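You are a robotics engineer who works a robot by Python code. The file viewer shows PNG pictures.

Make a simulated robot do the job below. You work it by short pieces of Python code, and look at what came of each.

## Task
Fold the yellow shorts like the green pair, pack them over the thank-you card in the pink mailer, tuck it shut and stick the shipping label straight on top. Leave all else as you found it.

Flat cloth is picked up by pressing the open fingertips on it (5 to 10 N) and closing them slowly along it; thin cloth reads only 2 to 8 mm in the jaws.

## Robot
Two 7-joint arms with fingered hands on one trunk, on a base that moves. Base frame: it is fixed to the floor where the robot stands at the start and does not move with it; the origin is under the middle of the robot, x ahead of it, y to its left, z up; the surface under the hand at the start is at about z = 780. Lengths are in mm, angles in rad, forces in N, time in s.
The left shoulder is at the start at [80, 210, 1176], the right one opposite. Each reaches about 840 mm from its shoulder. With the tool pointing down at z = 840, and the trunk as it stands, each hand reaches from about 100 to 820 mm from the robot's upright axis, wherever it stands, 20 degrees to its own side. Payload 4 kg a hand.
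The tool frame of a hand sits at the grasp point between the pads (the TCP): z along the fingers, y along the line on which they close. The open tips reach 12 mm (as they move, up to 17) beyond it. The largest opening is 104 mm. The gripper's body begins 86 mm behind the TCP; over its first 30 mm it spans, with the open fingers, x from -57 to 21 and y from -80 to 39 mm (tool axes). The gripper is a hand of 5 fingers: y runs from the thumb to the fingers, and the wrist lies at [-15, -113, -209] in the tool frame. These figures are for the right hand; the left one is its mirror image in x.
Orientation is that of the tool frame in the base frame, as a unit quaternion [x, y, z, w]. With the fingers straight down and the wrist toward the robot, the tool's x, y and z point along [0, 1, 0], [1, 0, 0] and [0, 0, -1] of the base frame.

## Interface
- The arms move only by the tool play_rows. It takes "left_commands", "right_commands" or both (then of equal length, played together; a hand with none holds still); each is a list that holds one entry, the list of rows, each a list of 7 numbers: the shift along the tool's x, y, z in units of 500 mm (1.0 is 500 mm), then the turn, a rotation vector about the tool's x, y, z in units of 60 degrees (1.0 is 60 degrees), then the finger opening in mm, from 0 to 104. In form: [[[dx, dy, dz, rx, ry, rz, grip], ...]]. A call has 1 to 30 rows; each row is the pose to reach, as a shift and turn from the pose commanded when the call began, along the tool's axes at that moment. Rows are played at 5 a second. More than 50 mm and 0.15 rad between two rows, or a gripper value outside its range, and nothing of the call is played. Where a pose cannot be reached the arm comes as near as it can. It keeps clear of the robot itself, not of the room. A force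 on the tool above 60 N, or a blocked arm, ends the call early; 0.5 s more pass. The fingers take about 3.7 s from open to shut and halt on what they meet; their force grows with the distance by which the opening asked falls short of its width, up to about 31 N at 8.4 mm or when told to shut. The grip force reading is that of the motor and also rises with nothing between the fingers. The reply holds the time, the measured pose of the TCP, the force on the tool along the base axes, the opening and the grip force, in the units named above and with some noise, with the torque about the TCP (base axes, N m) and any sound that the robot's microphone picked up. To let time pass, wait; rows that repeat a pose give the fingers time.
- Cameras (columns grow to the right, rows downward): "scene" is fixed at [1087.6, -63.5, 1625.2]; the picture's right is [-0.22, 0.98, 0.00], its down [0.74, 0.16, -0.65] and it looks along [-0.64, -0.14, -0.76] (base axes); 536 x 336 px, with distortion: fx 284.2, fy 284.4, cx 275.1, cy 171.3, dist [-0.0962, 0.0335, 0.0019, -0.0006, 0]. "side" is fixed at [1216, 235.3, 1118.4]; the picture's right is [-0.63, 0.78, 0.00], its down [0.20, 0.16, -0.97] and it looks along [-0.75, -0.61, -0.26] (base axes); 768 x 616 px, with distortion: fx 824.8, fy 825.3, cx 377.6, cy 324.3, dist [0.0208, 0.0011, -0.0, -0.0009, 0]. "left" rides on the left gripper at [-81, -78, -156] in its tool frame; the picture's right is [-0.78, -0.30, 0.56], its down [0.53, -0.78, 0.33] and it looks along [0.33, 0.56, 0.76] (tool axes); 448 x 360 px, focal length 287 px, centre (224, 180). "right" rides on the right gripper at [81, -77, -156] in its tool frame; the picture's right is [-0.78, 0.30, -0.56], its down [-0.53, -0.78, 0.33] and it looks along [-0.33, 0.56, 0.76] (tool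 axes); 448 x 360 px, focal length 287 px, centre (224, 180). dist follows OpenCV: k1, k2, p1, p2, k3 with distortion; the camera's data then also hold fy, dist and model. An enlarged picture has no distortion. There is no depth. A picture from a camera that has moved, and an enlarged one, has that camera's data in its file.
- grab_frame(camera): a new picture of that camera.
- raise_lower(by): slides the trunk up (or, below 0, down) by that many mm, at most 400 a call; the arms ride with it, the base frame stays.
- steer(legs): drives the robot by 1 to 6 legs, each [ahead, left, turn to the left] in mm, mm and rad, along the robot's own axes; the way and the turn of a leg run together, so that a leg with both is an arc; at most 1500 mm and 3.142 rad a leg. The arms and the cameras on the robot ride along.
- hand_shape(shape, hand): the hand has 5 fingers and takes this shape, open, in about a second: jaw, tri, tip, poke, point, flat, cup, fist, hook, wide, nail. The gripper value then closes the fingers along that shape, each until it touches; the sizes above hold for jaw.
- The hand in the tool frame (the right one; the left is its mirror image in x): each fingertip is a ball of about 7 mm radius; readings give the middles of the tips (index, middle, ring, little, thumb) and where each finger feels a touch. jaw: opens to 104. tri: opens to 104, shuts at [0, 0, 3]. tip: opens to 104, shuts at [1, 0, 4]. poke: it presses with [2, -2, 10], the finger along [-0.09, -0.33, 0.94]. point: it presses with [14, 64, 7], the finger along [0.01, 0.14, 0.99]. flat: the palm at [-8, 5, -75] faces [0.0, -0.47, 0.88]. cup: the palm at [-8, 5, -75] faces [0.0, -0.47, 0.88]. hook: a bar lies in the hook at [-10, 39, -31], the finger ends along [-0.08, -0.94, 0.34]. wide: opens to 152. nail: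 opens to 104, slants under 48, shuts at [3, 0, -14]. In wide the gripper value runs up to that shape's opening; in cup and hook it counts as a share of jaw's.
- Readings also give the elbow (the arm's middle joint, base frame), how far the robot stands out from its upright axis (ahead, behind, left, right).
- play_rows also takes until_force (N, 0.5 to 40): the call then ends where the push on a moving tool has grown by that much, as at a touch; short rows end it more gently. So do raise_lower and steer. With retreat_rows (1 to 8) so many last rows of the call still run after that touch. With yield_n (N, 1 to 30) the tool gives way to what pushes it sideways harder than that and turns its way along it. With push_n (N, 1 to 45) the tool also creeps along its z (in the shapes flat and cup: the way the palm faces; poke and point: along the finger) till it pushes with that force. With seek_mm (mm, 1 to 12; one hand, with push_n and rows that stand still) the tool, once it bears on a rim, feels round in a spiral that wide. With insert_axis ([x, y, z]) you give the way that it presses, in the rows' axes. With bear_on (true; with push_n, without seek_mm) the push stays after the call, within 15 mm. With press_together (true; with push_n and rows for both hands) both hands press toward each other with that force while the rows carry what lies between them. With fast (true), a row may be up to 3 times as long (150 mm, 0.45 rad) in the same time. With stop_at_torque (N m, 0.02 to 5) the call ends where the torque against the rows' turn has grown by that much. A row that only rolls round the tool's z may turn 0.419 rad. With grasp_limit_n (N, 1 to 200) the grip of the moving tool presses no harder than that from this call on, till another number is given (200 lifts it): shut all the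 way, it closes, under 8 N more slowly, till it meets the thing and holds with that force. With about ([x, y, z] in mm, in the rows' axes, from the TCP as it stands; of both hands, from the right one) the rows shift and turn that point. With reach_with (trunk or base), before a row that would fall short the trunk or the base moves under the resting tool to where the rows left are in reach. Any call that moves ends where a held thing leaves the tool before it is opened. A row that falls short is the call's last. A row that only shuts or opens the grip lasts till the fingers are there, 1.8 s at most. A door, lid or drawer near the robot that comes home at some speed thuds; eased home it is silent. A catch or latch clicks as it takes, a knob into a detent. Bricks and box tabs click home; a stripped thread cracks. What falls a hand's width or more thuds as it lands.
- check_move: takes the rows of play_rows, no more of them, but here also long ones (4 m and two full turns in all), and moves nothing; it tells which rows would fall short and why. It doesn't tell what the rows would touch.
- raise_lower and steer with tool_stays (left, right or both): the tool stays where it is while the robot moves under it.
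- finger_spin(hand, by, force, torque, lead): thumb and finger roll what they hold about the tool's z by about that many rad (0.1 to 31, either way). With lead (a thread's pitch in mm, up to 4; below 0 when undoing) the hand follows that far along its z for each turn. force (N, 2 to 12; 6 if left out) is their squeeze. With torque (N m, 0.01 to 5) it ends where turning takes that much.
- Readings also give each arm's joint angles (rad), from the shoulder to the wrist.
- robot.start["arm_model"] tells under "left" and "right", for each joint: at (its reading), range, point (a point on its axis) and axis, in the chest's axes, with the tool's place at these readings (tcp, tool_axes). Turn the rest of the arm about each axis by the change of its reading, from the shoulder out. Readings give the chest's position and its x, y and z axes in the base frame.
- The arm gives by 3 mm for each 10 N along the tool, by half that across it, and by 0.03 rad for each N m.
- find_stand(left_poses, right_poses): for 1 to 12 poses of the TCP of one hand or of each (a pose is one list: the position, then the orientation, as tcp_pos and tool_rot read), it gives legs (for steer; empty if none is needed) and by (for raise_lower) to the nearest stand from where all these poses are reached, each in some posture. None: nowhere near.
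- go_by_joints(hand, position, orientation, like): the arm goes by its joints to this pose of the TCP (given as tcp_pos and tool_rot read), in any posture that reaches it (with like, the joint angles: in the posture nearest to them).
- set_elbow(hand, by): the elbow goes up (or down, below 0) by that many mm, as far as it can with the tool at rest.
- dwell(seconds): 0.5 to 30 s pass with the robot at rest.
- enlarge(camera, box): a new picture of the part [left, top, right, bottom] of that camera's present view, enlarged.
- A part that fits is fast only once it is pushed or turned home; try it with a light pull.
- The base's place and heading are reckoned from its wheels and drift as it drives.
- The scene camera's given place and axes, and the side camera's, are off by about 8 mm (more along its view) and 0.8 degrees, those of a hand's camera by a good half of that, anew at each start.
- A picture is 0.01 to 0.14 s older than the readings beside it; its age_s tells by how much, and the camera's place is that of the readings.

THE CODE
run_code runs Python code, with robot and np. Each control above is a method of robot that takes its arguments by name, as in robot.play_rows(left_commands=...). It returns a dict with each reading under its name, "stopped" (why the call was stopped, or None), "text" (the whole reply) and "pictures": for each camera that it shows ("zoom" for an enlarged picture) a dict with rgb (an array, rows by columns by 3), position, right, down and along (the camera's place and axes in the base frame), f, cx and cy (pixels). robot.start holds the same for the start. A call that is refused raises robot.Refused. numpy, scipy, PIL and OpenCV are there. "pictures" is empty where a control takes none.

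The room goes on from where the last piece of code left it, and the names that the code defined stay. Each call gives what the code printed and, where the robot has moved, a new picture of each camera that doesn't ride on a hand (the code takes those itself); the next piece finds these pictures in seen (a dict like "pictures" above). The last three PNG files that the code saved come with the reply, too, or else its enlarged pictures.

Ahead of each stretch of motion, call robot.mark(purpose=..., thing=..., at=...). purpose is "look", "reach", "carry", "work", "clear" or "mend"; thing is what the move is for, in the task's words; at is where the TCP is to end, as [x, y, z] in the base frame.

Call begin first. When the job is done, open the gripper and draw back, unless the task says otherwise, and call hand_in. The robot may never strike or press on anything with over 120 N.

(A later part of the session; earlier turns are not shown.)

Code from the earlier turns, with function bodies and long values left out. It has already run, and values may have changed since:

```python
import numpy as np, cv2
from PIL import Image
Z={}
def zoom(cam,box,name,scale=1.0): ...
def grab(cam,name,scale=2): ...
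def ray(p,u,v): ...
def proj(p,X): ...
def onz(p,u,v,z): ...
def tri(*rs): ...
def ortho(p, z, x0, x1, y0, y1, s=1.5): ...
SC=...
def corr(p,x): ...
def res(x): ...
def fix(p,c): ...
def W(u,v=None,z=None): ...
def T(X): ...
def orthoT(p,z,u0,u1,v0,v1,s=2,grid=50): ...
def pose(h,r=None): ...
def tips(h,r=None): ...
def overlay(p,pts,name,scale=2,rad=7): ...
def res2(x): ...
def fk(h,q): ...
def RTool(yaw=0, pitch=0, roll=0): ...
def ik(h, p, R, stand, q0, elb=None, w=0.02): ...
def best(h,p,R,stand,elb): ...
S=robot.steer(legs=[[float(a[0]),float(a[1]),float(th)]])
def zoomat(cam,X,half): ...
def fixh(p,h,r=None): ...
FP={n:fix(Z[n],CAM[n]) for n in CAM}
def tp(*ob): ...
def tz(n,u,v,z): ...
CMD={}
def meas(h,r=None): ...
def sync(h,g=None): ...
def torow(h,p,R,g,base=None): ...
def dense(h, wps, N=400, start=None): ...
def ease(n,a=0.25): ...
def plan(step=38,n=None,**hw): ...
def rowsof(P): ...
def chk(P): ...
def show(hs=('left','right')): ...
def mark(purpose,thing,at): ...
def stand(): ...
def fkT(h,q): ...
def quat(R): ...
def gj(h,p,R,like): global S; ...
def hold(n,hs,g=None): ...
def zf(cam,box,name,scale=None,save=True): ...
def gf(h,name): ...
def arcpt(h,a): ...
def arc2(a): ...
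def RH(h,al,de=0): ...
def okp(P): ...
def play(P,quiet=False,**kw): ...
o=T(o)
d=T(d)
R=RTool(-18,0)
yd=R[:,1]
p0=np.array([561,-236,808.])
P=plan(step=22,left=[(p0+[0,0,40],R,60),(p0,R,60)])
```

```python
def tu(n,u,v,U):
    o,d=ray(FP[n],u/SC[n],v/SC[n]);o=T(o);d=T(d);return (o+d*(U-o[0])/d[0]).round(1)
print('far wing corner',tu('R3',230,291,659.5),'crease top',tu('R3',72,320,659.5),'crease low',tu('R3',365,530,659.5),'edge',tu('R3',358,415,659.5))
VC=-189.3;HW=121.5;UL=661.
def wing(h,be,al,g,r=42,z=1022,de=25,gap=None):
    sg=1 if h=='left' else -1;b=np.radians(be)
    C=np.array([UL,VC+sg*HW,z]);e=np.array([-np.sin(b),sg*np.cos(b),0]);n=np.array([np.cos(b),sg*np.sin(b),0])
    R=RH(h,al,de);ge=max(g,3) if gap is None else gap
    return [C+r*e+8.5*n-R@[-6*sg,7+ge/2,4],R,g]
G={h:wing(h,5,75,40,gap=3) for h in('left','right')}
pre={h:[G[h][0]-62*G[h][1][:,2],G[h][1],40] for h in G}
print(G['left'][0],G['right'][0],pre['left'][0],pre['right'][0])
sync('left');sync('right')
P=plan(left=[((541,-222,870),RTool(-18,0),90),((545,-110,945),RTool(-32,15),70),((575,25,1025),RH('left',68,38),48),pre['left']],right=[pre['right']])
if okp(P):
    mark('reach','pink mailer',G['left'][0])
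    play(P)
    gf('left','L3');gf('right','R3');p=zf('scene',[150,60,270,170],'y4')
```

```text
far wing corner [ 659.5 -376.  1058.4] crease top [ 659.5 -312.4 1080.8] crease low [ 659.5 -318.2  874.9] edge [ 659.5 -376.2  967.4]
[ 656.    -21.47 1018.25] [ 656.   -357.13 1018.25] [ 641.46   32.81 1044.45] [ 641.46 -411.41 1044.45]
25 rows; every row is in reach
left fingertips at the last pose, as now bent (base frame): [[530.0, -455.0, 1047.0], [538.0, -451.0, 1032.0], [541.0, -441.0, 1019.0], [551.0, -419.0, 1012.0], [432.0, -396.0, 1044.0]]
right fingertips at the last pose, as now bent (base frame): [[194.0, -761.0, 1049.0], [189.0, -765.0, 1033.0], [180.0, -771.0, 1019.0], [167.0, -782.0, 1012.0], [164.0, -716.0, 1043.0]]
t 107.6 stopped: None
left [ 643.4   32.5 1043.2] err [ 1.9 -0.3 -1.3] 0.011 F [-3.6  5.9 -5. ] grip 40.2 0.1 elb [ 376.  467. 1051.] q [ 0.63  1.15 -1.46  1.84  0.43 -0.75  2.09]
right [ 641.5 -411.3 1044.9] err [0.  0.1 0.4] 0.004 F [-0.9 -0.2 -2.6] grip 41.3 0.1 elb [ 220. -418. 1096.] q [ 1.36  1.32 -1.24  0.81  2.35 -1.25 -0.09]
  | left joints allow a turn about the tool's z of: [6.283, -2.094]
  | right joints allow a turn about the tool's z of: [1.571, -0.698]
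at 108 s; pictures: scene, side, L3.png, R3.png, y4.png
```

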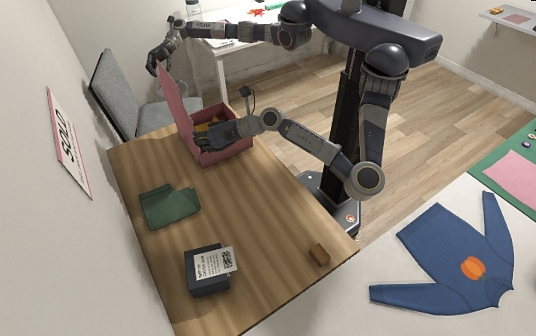

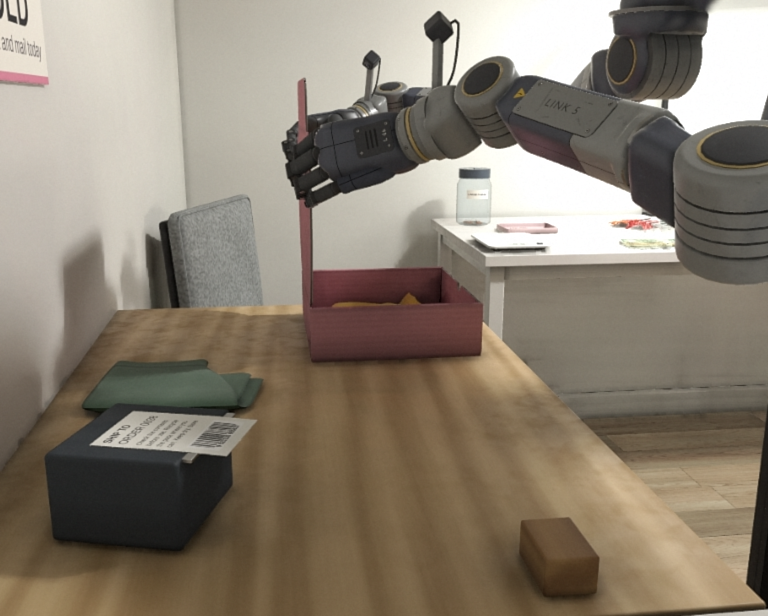

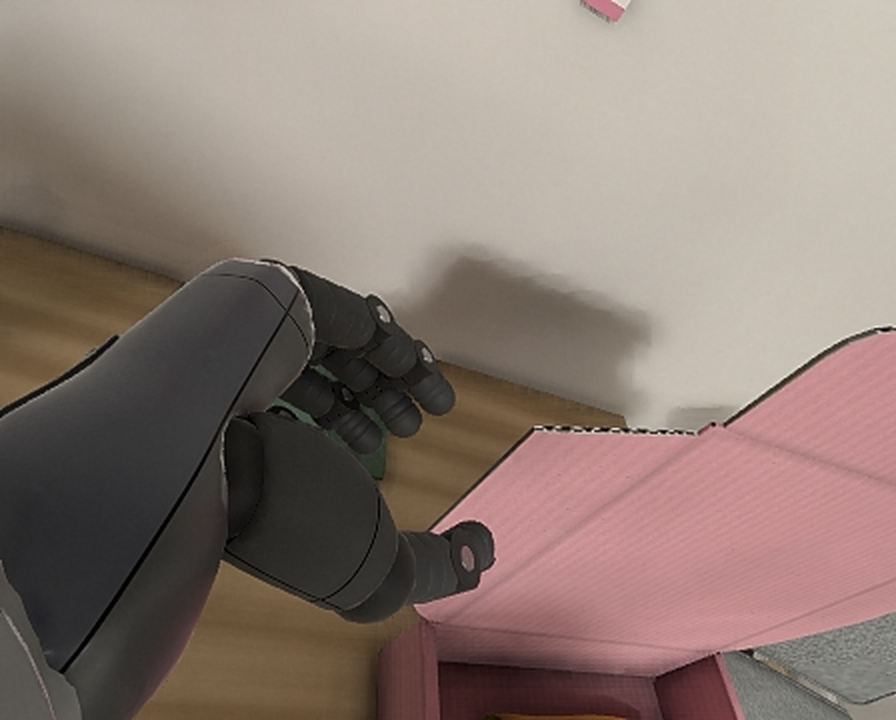

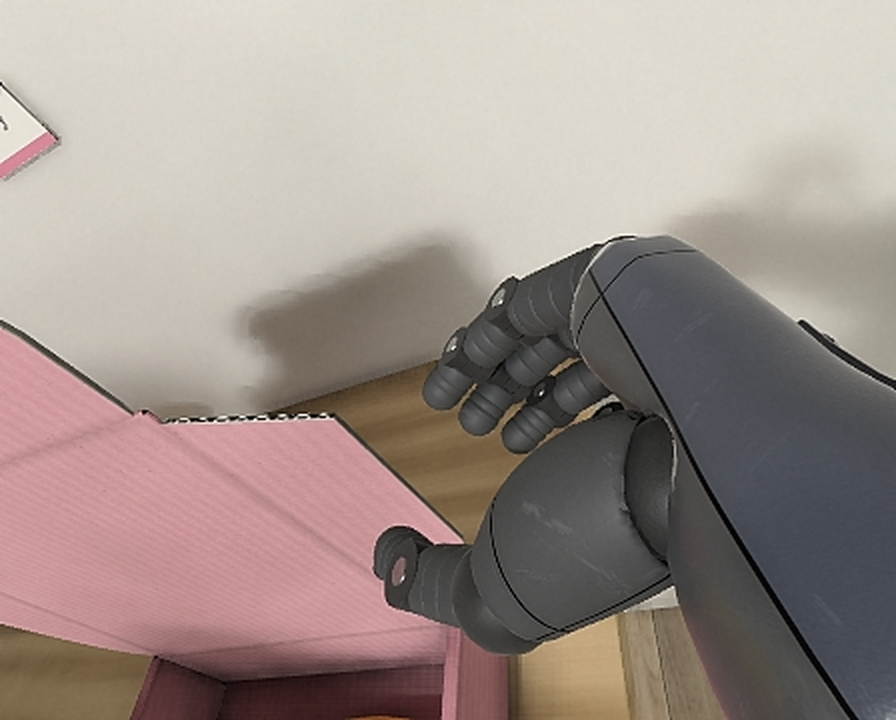

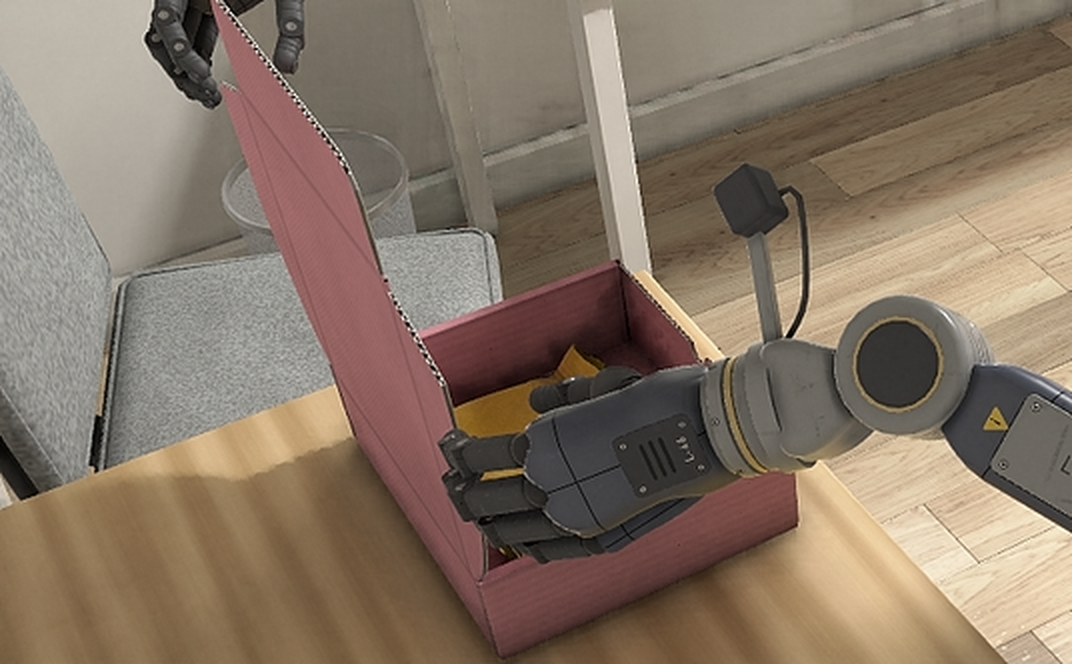

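```python
print(tu('L3',533,432,659.5),tu('L3',690,437,659.5),tu('R3',335,419,659.5),tu('R3',170,424,659.5))
print('far-back rim',tp(('L3',718,655),('y4',331,366)),'near-back',tp(('R3',157,656),('y4',481,583)))
sync('left');sync('right')
keys=[(5,75,40,3),(8,74,0,3),(30,60,0,3),(55,42,0,3),(70,35,8,None),(88,35,22,None),(105,35,32,None)]
P=plan(**{h:[wing(h,b,a,g,gap=gp) for b,a,g,gp in keys] for h in('left','right')})
okp(P)
```

```text
[ 659.5    1.5 1054.9] [ 659.5  -57.8 1076. ] [ 659.5 -375.4 1058.3] [ 659.5 -316.1 1079.3]
far-back rim (array([ 662.7, -323. ,  852. ]), array([1.1, 1.1])) near-back (array([660.4, -54.8, 856.5]), array([0.7, 0.7]))
11 rows; every row is in reach
left fingertips at the last pose, as now bent (base frame): [[399.0, -479.0, 1022.0], [398.0, -472.0, 1007.0], [397.0, -461.0, 993.0], [396.0, -444.0, 986.0], [345.0, -486.0, 1017.0]]
right fingertips at the last pose, as now bent (base frame): [[229.0, -654.0, 1022.0], [223.0, -653.0, 1006.0], [212.0, -653.0, 992.0], [195.0, -652.0, 985.0], [235.0, -600.0, 1016.0]]
at 108 s; pictures: scene, side
```

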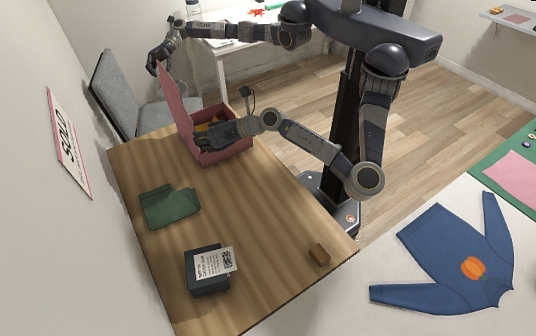

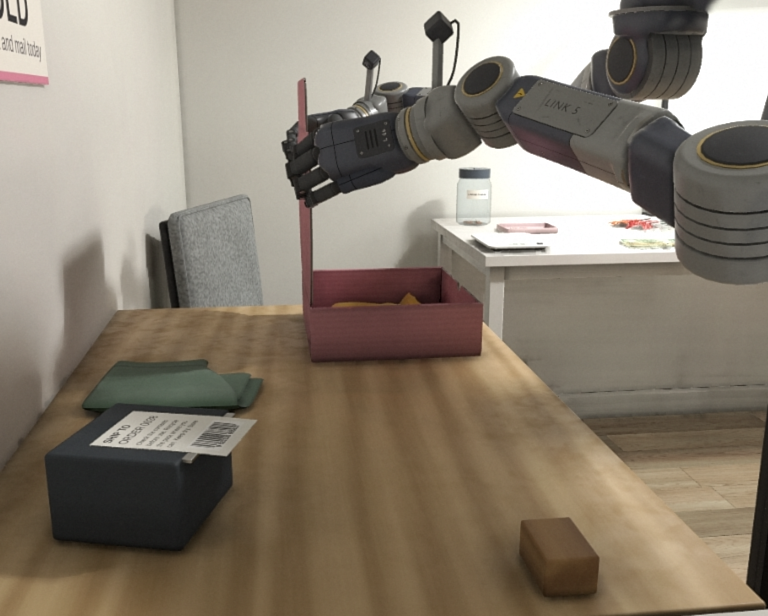

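```python
HS=('left','right')
play(plan(n=6,**{h:[wing(h,3,75,30,gap=3)] for h in HS}),quiet=True)
play({h:[tuple(wing(h,b,75,g,gap=3)) for b,g in[(3,20),(4,12),(5,0),(6,0),(6,0),(6,0)]] for h in HS},grasp_limit_n=12)
p=zf('side',[250,60,450,260],'y3',save=False)
mark('work','pink mailer',wing('left',55,42,0)[0])
bs=6+49*ease(10)
play({h:[tuple(wing(h,b,np.interp(b,[6,30,55],[75,60,42]),0,gap=3)) for b in bs] for h in HS})
gf('left','L3');gf('right','R3');p=zf('scene',[150,55,270,170],'y4')
```

```text
t 112.2 stopped: None
left [ 654.8  -21.2 1018.8] err [-0.5  0.2  0.5] 0.005 F [-1.5  6.  -2. ] grip 8.6 12.1 elb [ 396.  418. 1029.] q [ 0.43  1.06 -1.43  1.7   0.27 -0.76  2.15]
right [ 654.4 -357.3 1018.4] err [-0.8 -0.   0.1] 0.003 F [ 1.6 -3.6  1.7] grip 8.4 11.9 elb [ 209. -412. 1075.] q [ 1.39  1.24 -1.31  1.02  2.31 -1.07 -0.04]
  | left_touch: [[-5.4, 2.0, 1.7], [12.6, 4.3, 1.9], [27.8, 5.7, 0.1], -, [-0.7, -0.1, 1.8]]
  | right_touch: [[4.7, 3.0, 2.8], [-11.6, 5.3, 1.9], [-28.0, 7.4, -1.0], -, [1.2, 0.5, 1.3]]
  | left joints allow a turn about the tool's z of: [6.109, -2.094]
  | right joints allow a turn about the tool's z of: [1.92, -0.873]
t 114.7 stopped: None
left [ 621.   -35.  1019.9] err [-0.2  3.9  1.6] 0.007 F [-2.4 10.2  2. ] grip 7.3 11.5 elb [410. 296. 997.] q [-0.06  0.95 -1.3   1.7  -0.28 -1.62  2.58]
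right [ 619.5 -344.5 1019.2] err [-1.7 -4.9  0.9] 0.005 F [ 0.6 -9.4 -1.4] grip 7.8 12.3 elb [ 122. -426. 1212.] q [ 1.7   1.66 -1.96  1.77  1.92  0.06  0.98]
  | left_touch: [[-5.8, 3.5, 3.3], [10.4, 4.2, 2.5], [28.6, 4.8, 1.2], -, [-0.2, 1.0, 1.4]]
  | right_touch: [[5.9, 5.0, 3.1], [-10.6, 6.3, 2.4], [-28.2, 7.0, -1.1], -, [1.6, 1.6, 0.9]]
  | left joints allow a turn about the tool's z of: [2.793, -3.142]
  | right joints allow a turn about the tool's z of: [0.0, 0.0]
at 115 s; pictures: scene, side, L3.png, R3.png, y4.png
```

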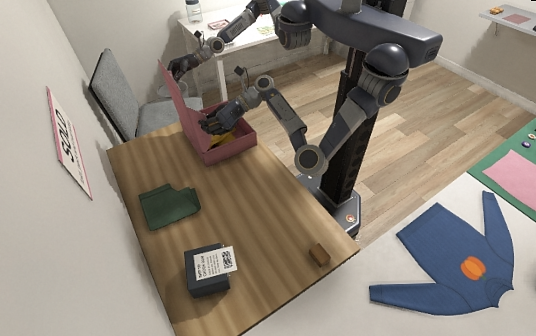

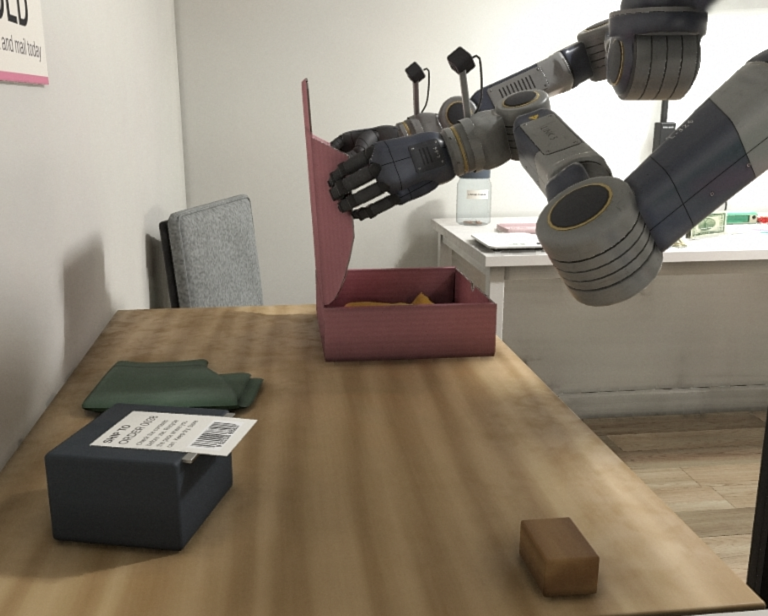

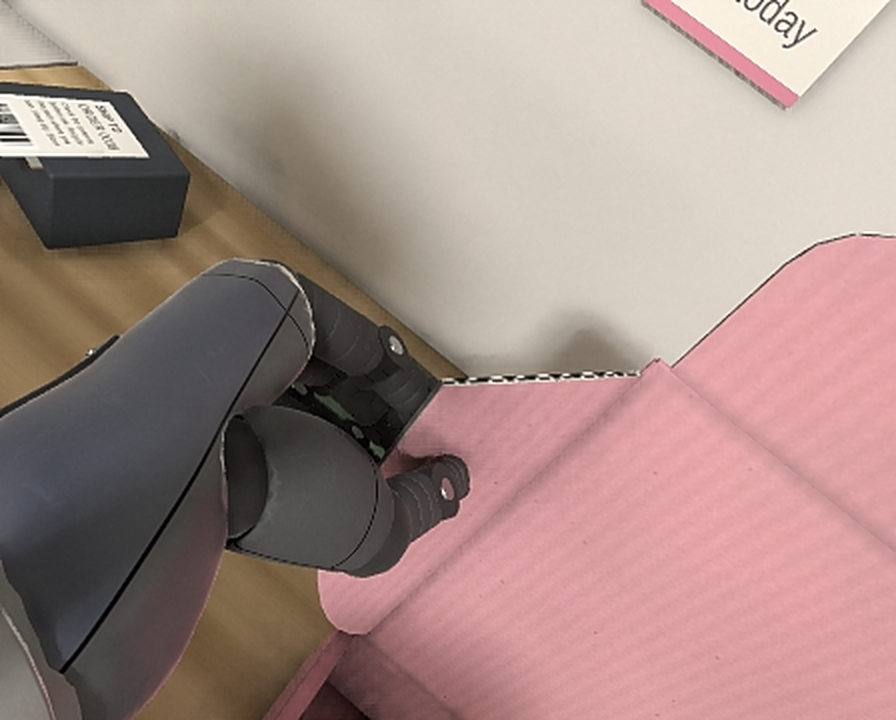

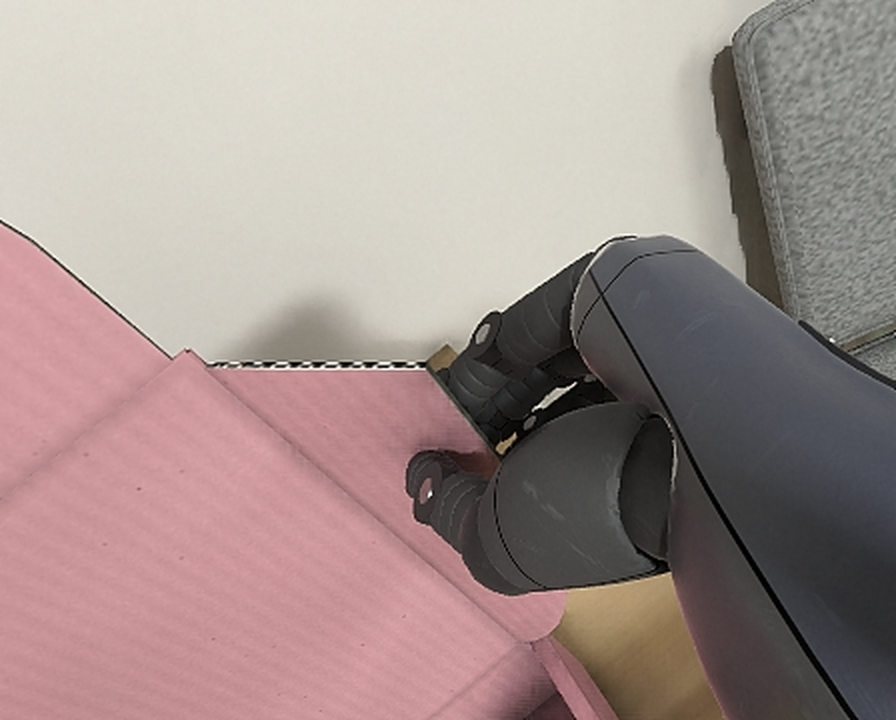

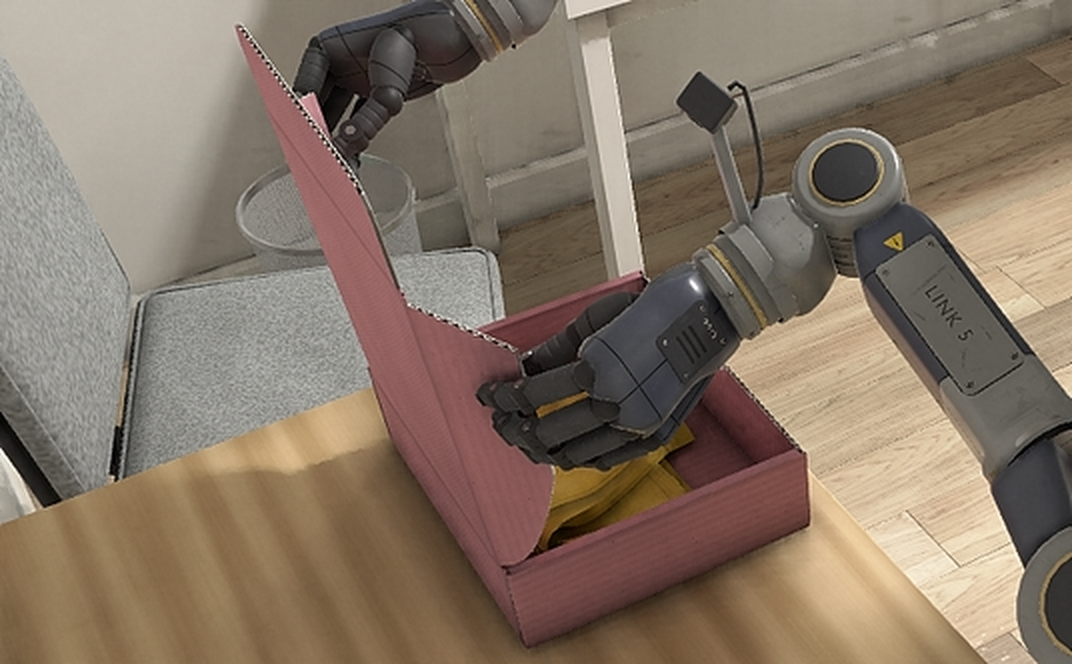

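```python
print('NBb',tz('y4',527,645,781.6),'NFb',tz('y4',808,525,781.6),'NFt',tz('y4',807,454,856.9),'FFt',tz('y4',641,272,856.5),'NBt',tz('y4',506,570,857))
print('near wing',tp(('y4',524,354),('L3',442,383)),'near top',tp(('y4',403,293),('L3',657,361)))
print('far wing',tp(('y4',312,93),('R3',427,366)))
o,d=ray(FP['R3'],188/2,350/2);o=T(o);d=T(d);print('far top',o+d*(1085-o[2])/d[2])
p=zf('side',[270,60,520,380],'y3')
```

```text
NBb [642.2 -59.  781.6] NFb [410.1 -53.9 781.6] NFt [409.6 -49.5 856.9] FFt [ 408.  -316.4  856.5] NBt [642.2 -60.8 857. ]
near wing (array([ 610.7,  -15.5, 1056.9]), array([0.5, 0.5])) near top (array([ 655.8,  -65.2, 1084.6]), array([1.9, 1.9]))
far wing (array([ 612.7, -360.6, 1057.3]), array([0.1, 0.1]))
far top [ 653.86 -309.82 1085.  ]
at 115 s; pictures: y3.png
```

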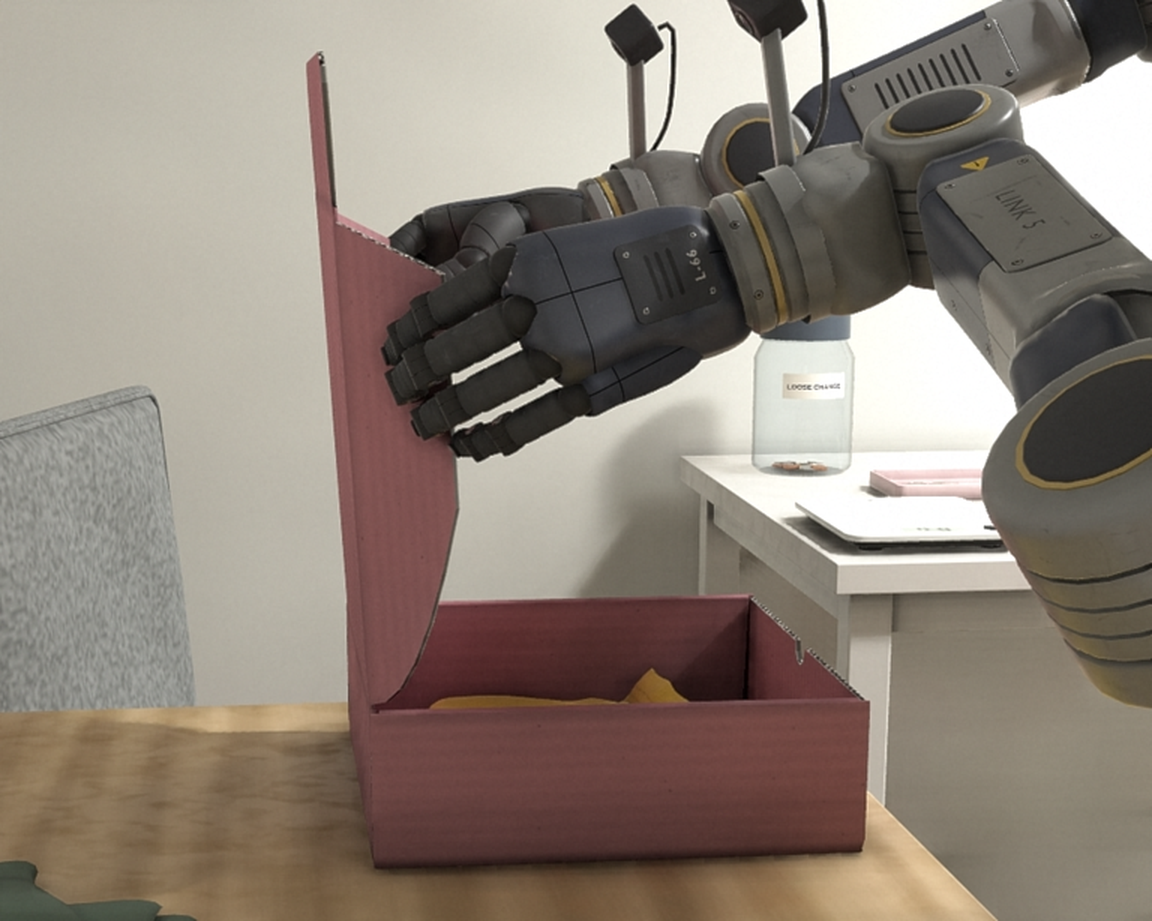

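```python
bs=55+55*ease(12)
def wk(h,b):
    global UL
    UL=float(np.interp(b,[55,110],[661,663]))
    g=float(np.interp(b,[55,72,76,90,110],[0,0,14,24,34]))
    return tuple(wing(h,b,np.interp(b,[55,78,110],[42,35,35]),g,gap=np.interp(b,[55,72,90,110],[3,6,24,34])))
P={h:[wk(h,b) for b in bs] for h in HS}
if okp(P):
    mark('work','pink mailer',P['left'][-1][0])
    play(P)
    gf('left','L3');gf('right','R3');p=zf('scene',[150,55,270,170],'y4')
```

```text
12 rows; every row is in reach
left fingertips at the last pose, as now bent (base frame): [[380.0, -486.0, 1023.0], [378.0, -479.0, 1007.0], [377.0, -469.0, 993.0], [372.0, -453.0, 985.0], [366.0, -485.0, 1019.0]]
right fingertips at the last pose, as now bent (base frame): [[236.0, -635.0, 1022.0], [229.0, -636.0, 1006.0], [219.0, -636.0, 992.0], [203.0, -628.0, 985.0], [233.0, -622.0, 1019.0]]
t 118.5 stopped: None
left [ 601.3  -87.3 1019.1] err [-0.5  3.   0.8] 0.012 F [-3.6 10.2  0.3] grip 36.5 0.0 elb [392. 213. 989.] q [-0.41  0.93 -1.09  1.46 -0.44 -1.77  2.61]
right [ 600.4 -290.6 1018.6] err [-1.4 -2.3  0.3] 0.012 F [-1.2 -6.5  0.5] grip 37.3 0.0 elb [ 148. -421. 1257.] q [ 1.62  1.81 -2.11  2.05  2.7   0.49  0.36]
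  | left_touch: [[-9.1, 27.4, 9.8], -, -, -, -]
  | right_touch: [[8.2, 26.0, 9.4], -, -, -, -]
  | left joints allow a turn about the tool's z of: [3.142, -2.618]
  | right joints allow a turn about the tool's z of: [0.0, -0.349]
at 120 s; pictures: scene, side, L3.png, R3.png, y4.png
```

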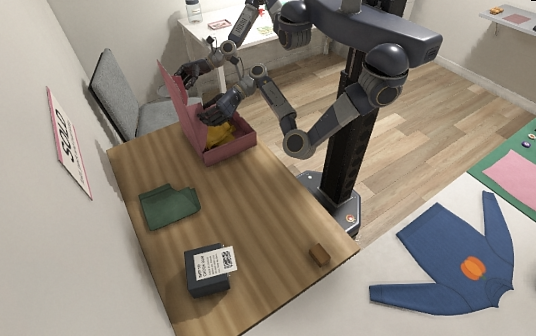

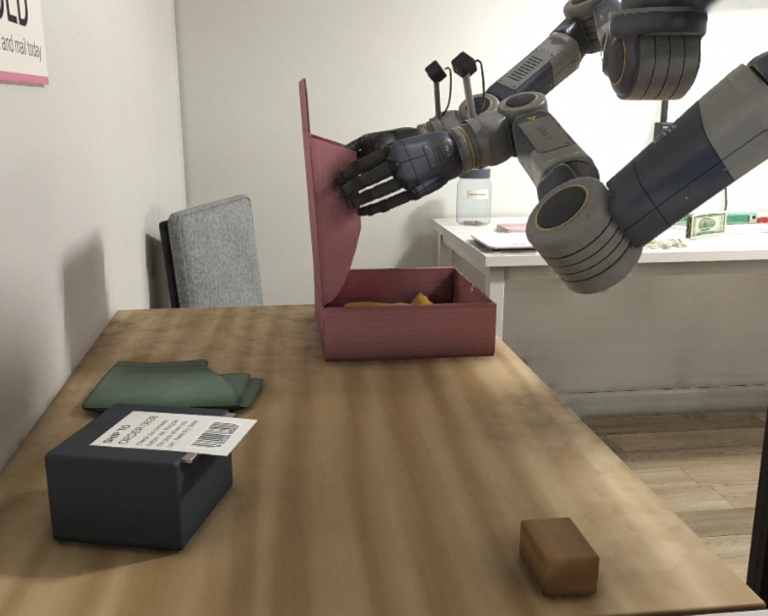

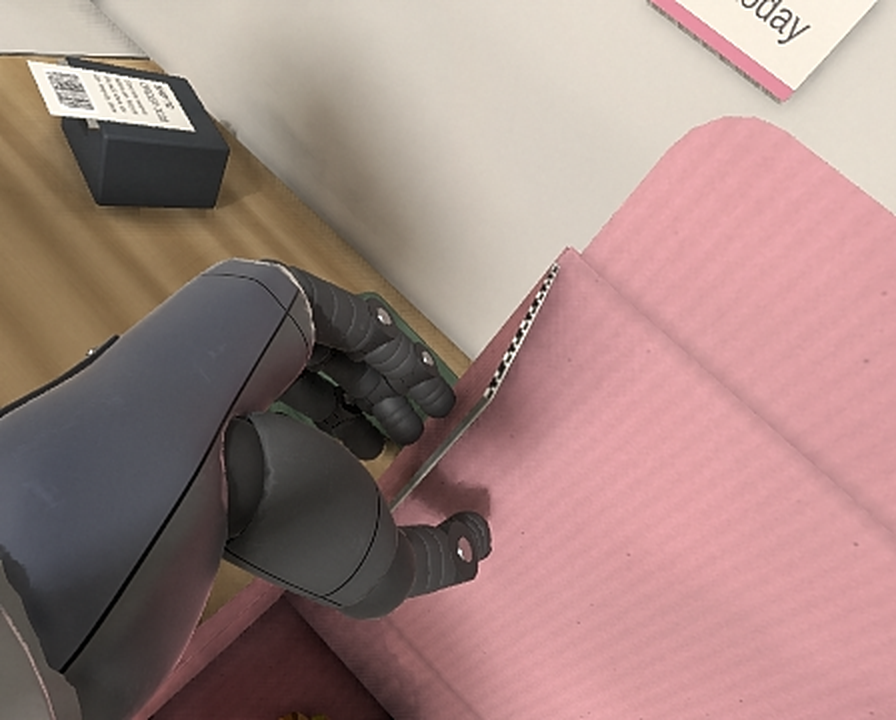

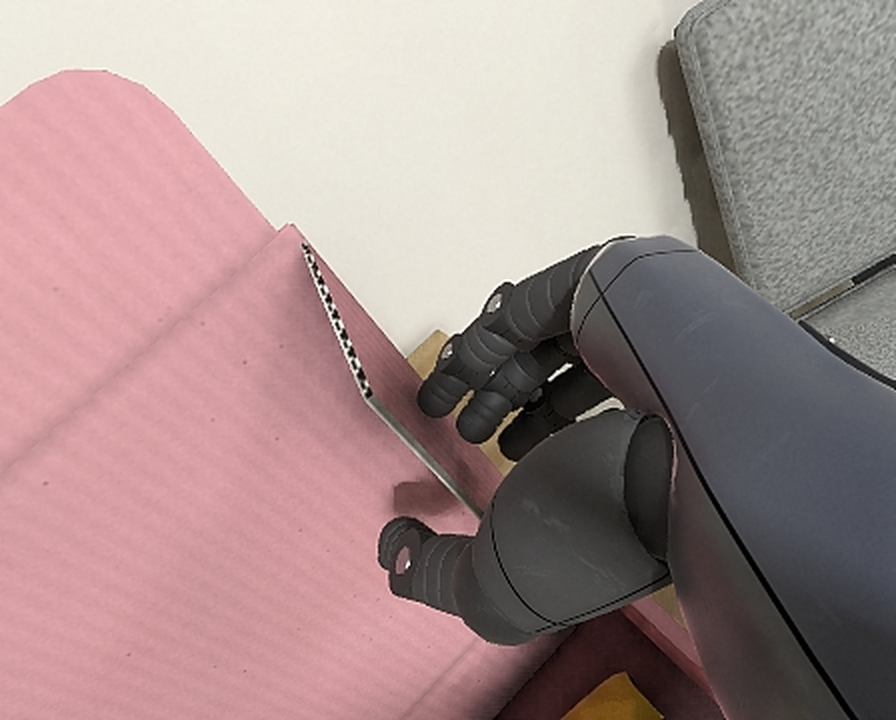

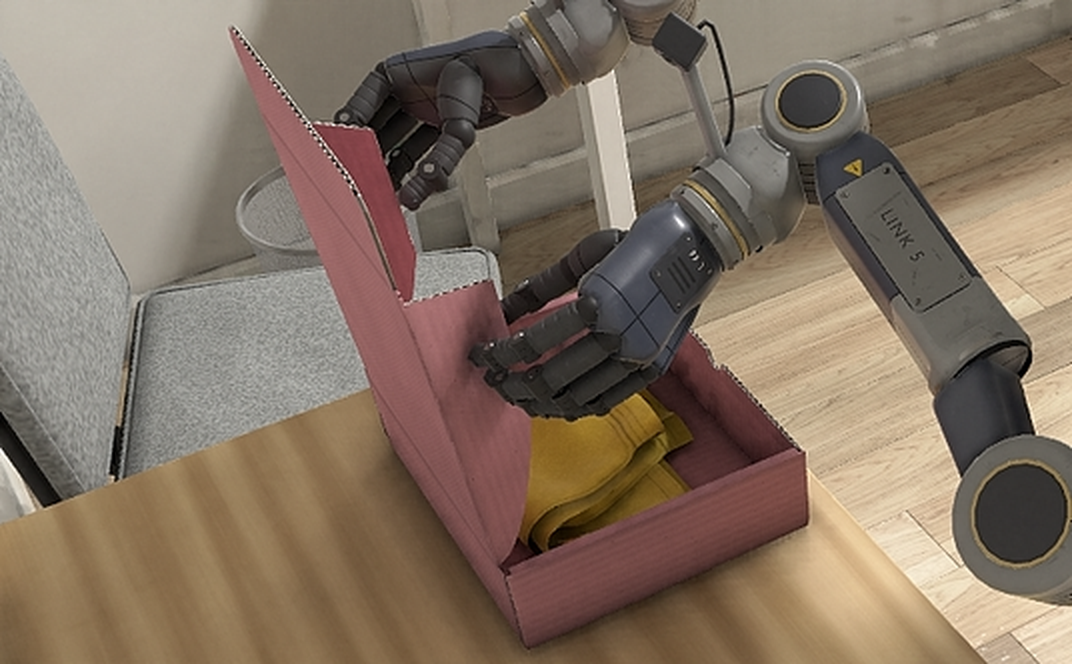

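```python
print('NBb',tz('y4',527,647,781.6),'NFb',tz('y4',808,525,781.6))
print('near wing',tp(('y4',493,281),('L3',490,398)),'near top',tp(('y4',400,293),('L3',570,248)))
print('far wing',tp(('y4',372,128),('R3',369,399)),tz('R3',292,225,1085))
for h in HS:
    p,R=meas(h);print(p+np.array(S[h+'_fingertips'])@R.T)
P={h:[tuple(wing(h,b,np.interp(b,[110,140],[35,40]),np.interp(b,[110,140],[34,40]),r=np.interp(b,[110,140],[42,44]))) for b in 110+30*ease(6)] for h in HS}
okp(P);print(P['left'][-1][0])
```

```text
NBb [643.  -57.3 781.6] NFb [410.1 -53.9 781.6]
near wing (array([ 597.4,  -83.2, 1059.8]), array([1.8, 1.8])) near top (array([ 657.3,  -65.4, 1085.7]), array([1.5, 1.5]))
far wing (array([ 595.2, -289.9, 1059.3]), array([0.6, 0.6])) [ 657.  -309.9 1085. ]
[[ 622.89  -68.04 1023.49]
 [ 614.68  -67.32 1007.85]
 [ 606.09  -60.05  994.29]
 [ 592.23  -48.34  985.21]
 [ 589.04 -109.19 1017.21]]
[[ 620.98 -308.79 1023.09]
 [ 613.56 -312.07 1007.04]
 [ 605.24 -316.94  993.39]
 [ 591.07 -329.23  984.31]
 [ 588.05 -268.26 1016.42]]
6 rows; every row is in reach
left fingertips at the last pose, as now bent (base frame): [[381.0, -505.0, 1022.0], [381.0, -498.0, 1007.0], [381.0, -488.0, 994.0], [381.0, -470.0, 985.0], [333.0, -507.0, 1017.0]]
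right fingertips at the last pose, as now bent (base frame): [[256.0, -636.0, 1022.0], [248.0, -636.0, 1006.0], [238.0, -635.0, 993.0], [220.0, -637.0, 984.0], [255.0, -587.0, 1016.0]]
[ 606.13 -112.77 1018.25]
at 120 s; pictures: scene, side
```

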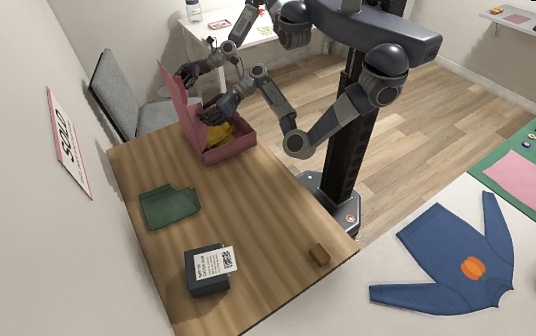

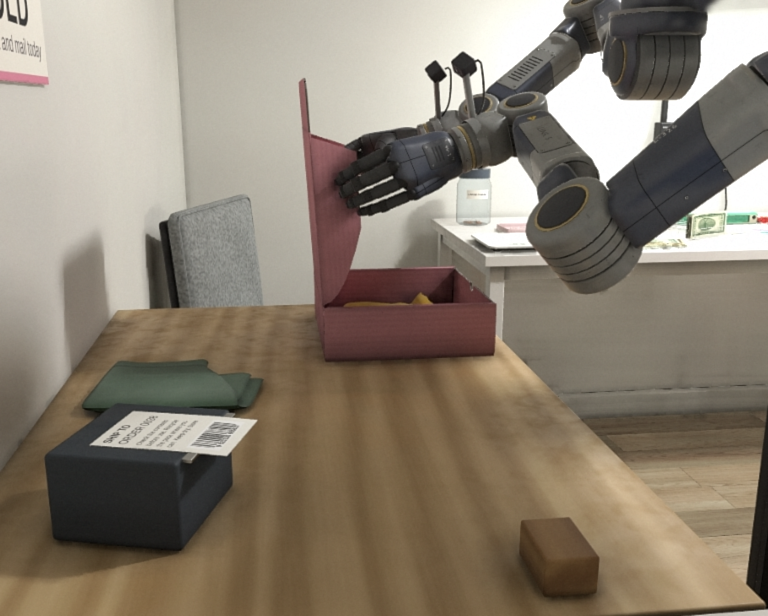

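```python
B={h:[CMD[h][0].copy(),CMD[h][1].copy()] for h in HS};sgn={'left':1,'right':-1}
def off(h,du,dv,g,dz=0): return (B[h][0]+[du,sgn[h]*dv,dz],B[h][1],g)
mark('work','pink mailer',off('left',1.5,-12,34)[0])
ex={'left':13,'right':11}
play({h:[off(h,1.5*k,-ex[h]*k,34) for k in(.2,.55,.85,1,1)] for h in HS})
p=zf('scene',[150,55,270,170],'y5',save=False)
play({h:[off(h,1.5-14*k,-ex[h]+(ex[h]+4)*k,34+42*k) for k in ease(9)] for h in HS})
gf('left','L3');gf('right','R3');p=zf('scene',[150,55,270,170],'y4')
```

```text
t 121.2 stopped: None
left [ 602.7 -102.1 1018.7] err [-0.6  1.2  0.4] 0.006 F [-4.8  7.1  0.1] grip 33.2 0.0 elb [392. 202. 994.] q [-0.46  0.95 -1.07  1.41 -0.43 -1.75  2.62]
right [ 601.2 -279.  1017.5] err [-2.1 -1.7 -0.8] 0.005 F [-2.  -3.9 -2.6] grip 34.0 0.1 elb [ 159. -419. 1263.] q [ 1.58  1.83 -2.12  2.08  2.74  0.54  0.35]
  | left_touch: [[-10.3, 25.0, 12.6], -, -, -, -]
  | right_touch: [[9.9, 24.1, 12.3], -, -, -, -]
  | left joints allow a turn about the tool's z of: [3.142, -2.618]
  | right joints allow a turn about the tool's z of: [0.0, -0.524]
t 123.5 stopped: None
left [ 589.2  -85.4 1018. ] err [-0.1  0.9 -0.3] 0.004 F [-3.1  4.4  1.3] grip 75.6 0.0 elb [380. 213. 977.] q [-0.44  0.87 -1.04  1.51 -0.5  -1.77  2.57]
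right [ 588.2 -293.1 1017.8] err [-1.1 -0.8 -0.5] 0.003 F [-0.9 -0.7 -2.4] grip 77.0 0.3 elb [ 133. -418. 1258.] q [ 1.67  1.81 -2.11  2.07  2.67  0.47  0.36]
  | left_touch: [[-6.9, 40.8, 5.6], -, -, -, -]
  | right_touch: [[7.3, 40.9, 6.2], -, -, -, -]
  | left joints allow a turn about the tool's z of: [3.142, -2.618]
  | right joints allow a turn about the tool's z of: [0.0, -0.349]
at 124 s; pictures: scene, side, L3.png, R3.png, y4.png
```

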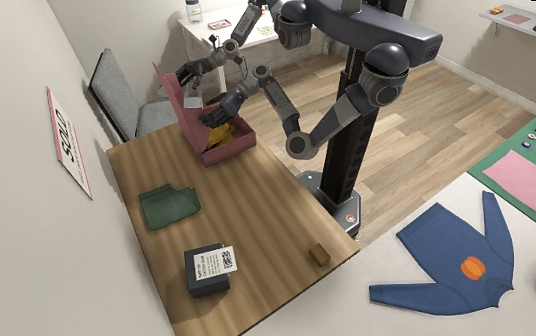

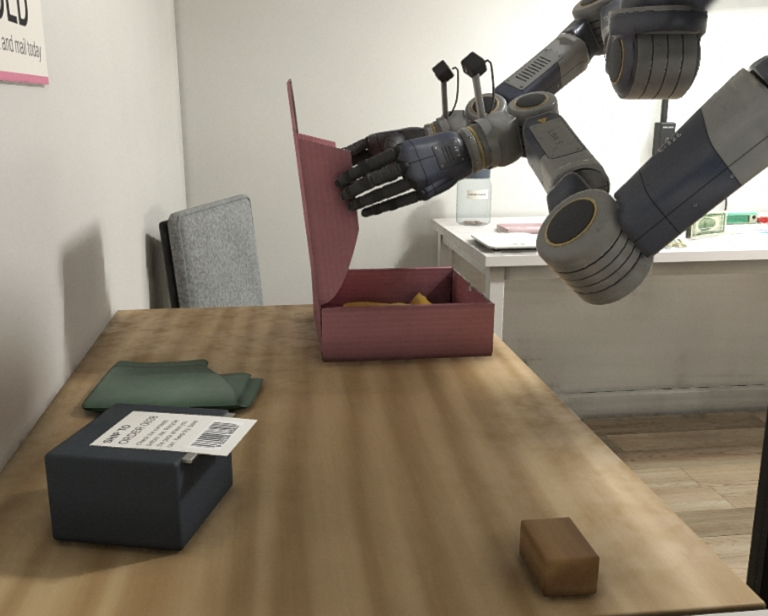

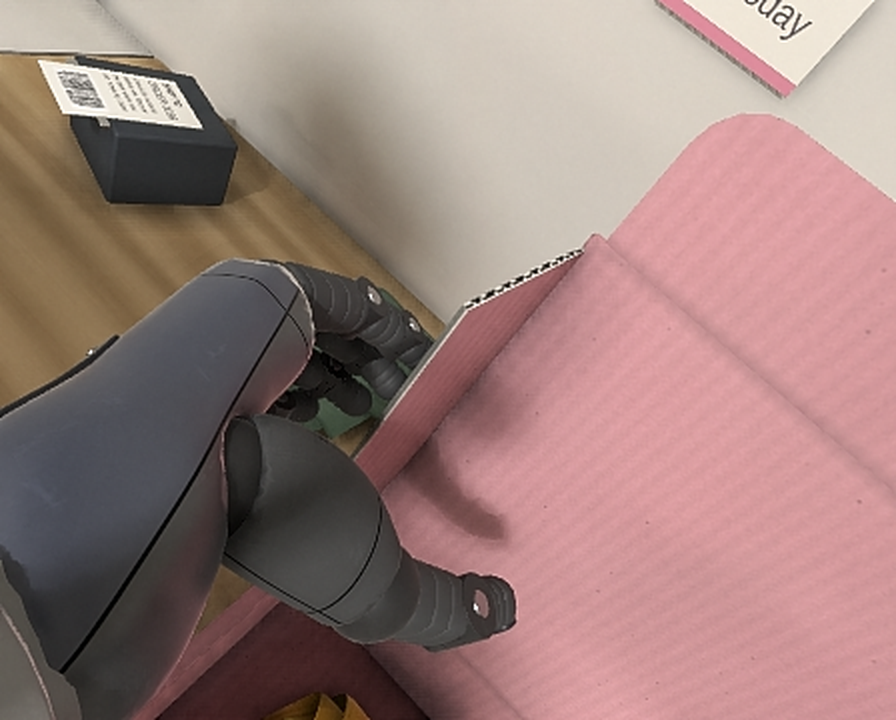

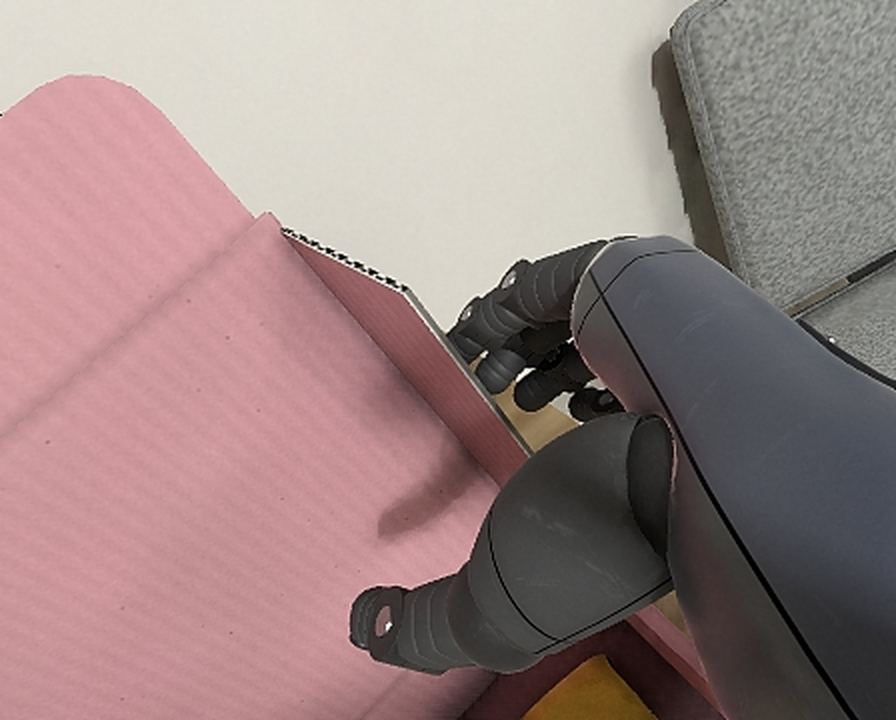

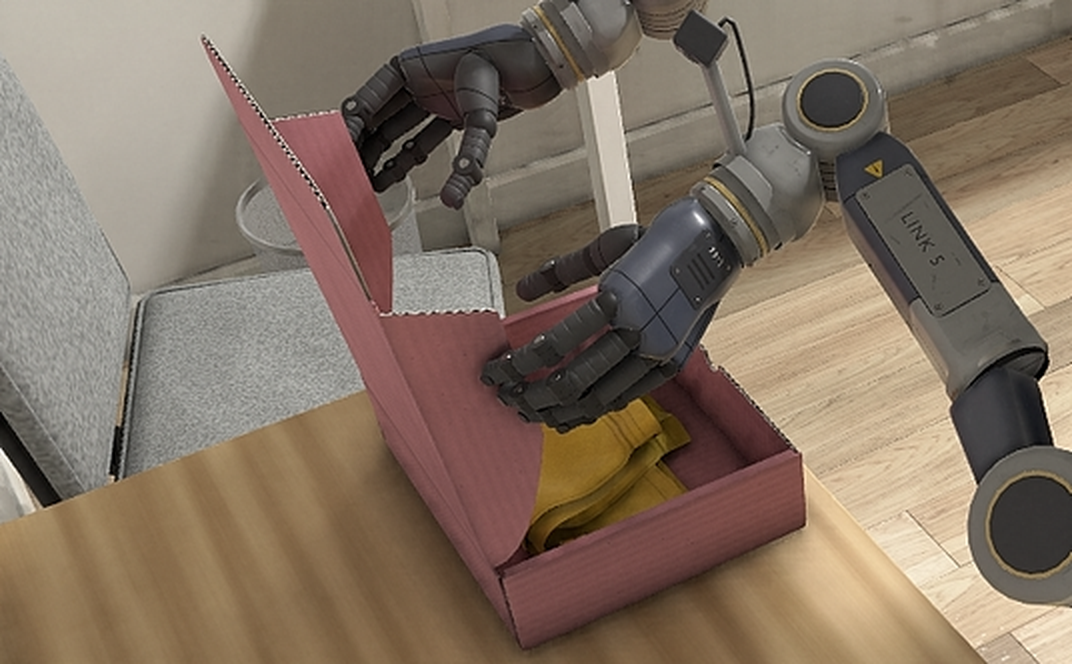

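```python
print('NBb',tz('y4',523,648,781.6),'NFb',tz('y4',805,526,781.6))
print('near wing',tp(('y4',498,315),('L3',467,307)),'near top',tp(('y4',380,304),('L3',597,235)))
print('far wing',tp(('y4',339,112),('R3',408,290)),tz('R3',270,212,1084))
for h in HS:
    p,R=meas(h);print(p+np.array(S[h+'_fingertips'])@R.T)
Image.fromarray(Z['y5']['rgb']).resize((1072,664),Image.LANCZOS).save('y5.png')
r=robot.dwell(seconds=1.0);print(T(r['left_contact_force']),T(r['right_contact_force']),r['left_ft_torque'],r['right_ft_torque'])
```

```text
NBb [645.8 -58.  781.6] NFb [412.6 -54.2 781.6]
near wing (array([ 609. ,  -53.3, 1059.6]), array([0.2, 0.2])) near top (array([ 670.4,  -65.2, 1084.3]), array([0.6, 0.6]))
far wing (array([ 607.1, -321.5, 1060.4]), array([0.5, 0.5])) [ 672.8 -310.5 1084. ]
[[ 620.7   -51.32 1022.19]
 [ 613.95  -48.12 1005.87]
 [ 605.93  -41.35  992.86]
 [ 591.87  -28.91  986.43]
 [ 565.29 -125.79 1016.82]]
[[ 620.26 -328.21 1021.05]
 [ 613.51 -331.16 1005.54]
 [ 604.71 -337.38  994.23]
 [ 590.03 -346.86  984.93]
 [ 563.78 -253.88 1015.83]]
[-3.31  4.58  1.4 ] [-0.72 -0.55 -3.1 ] [-0.44, -0.05, -0.42] [-0.03, -0.22, -0.36]
at 125 s; pictures: scene, side, y5.png
```

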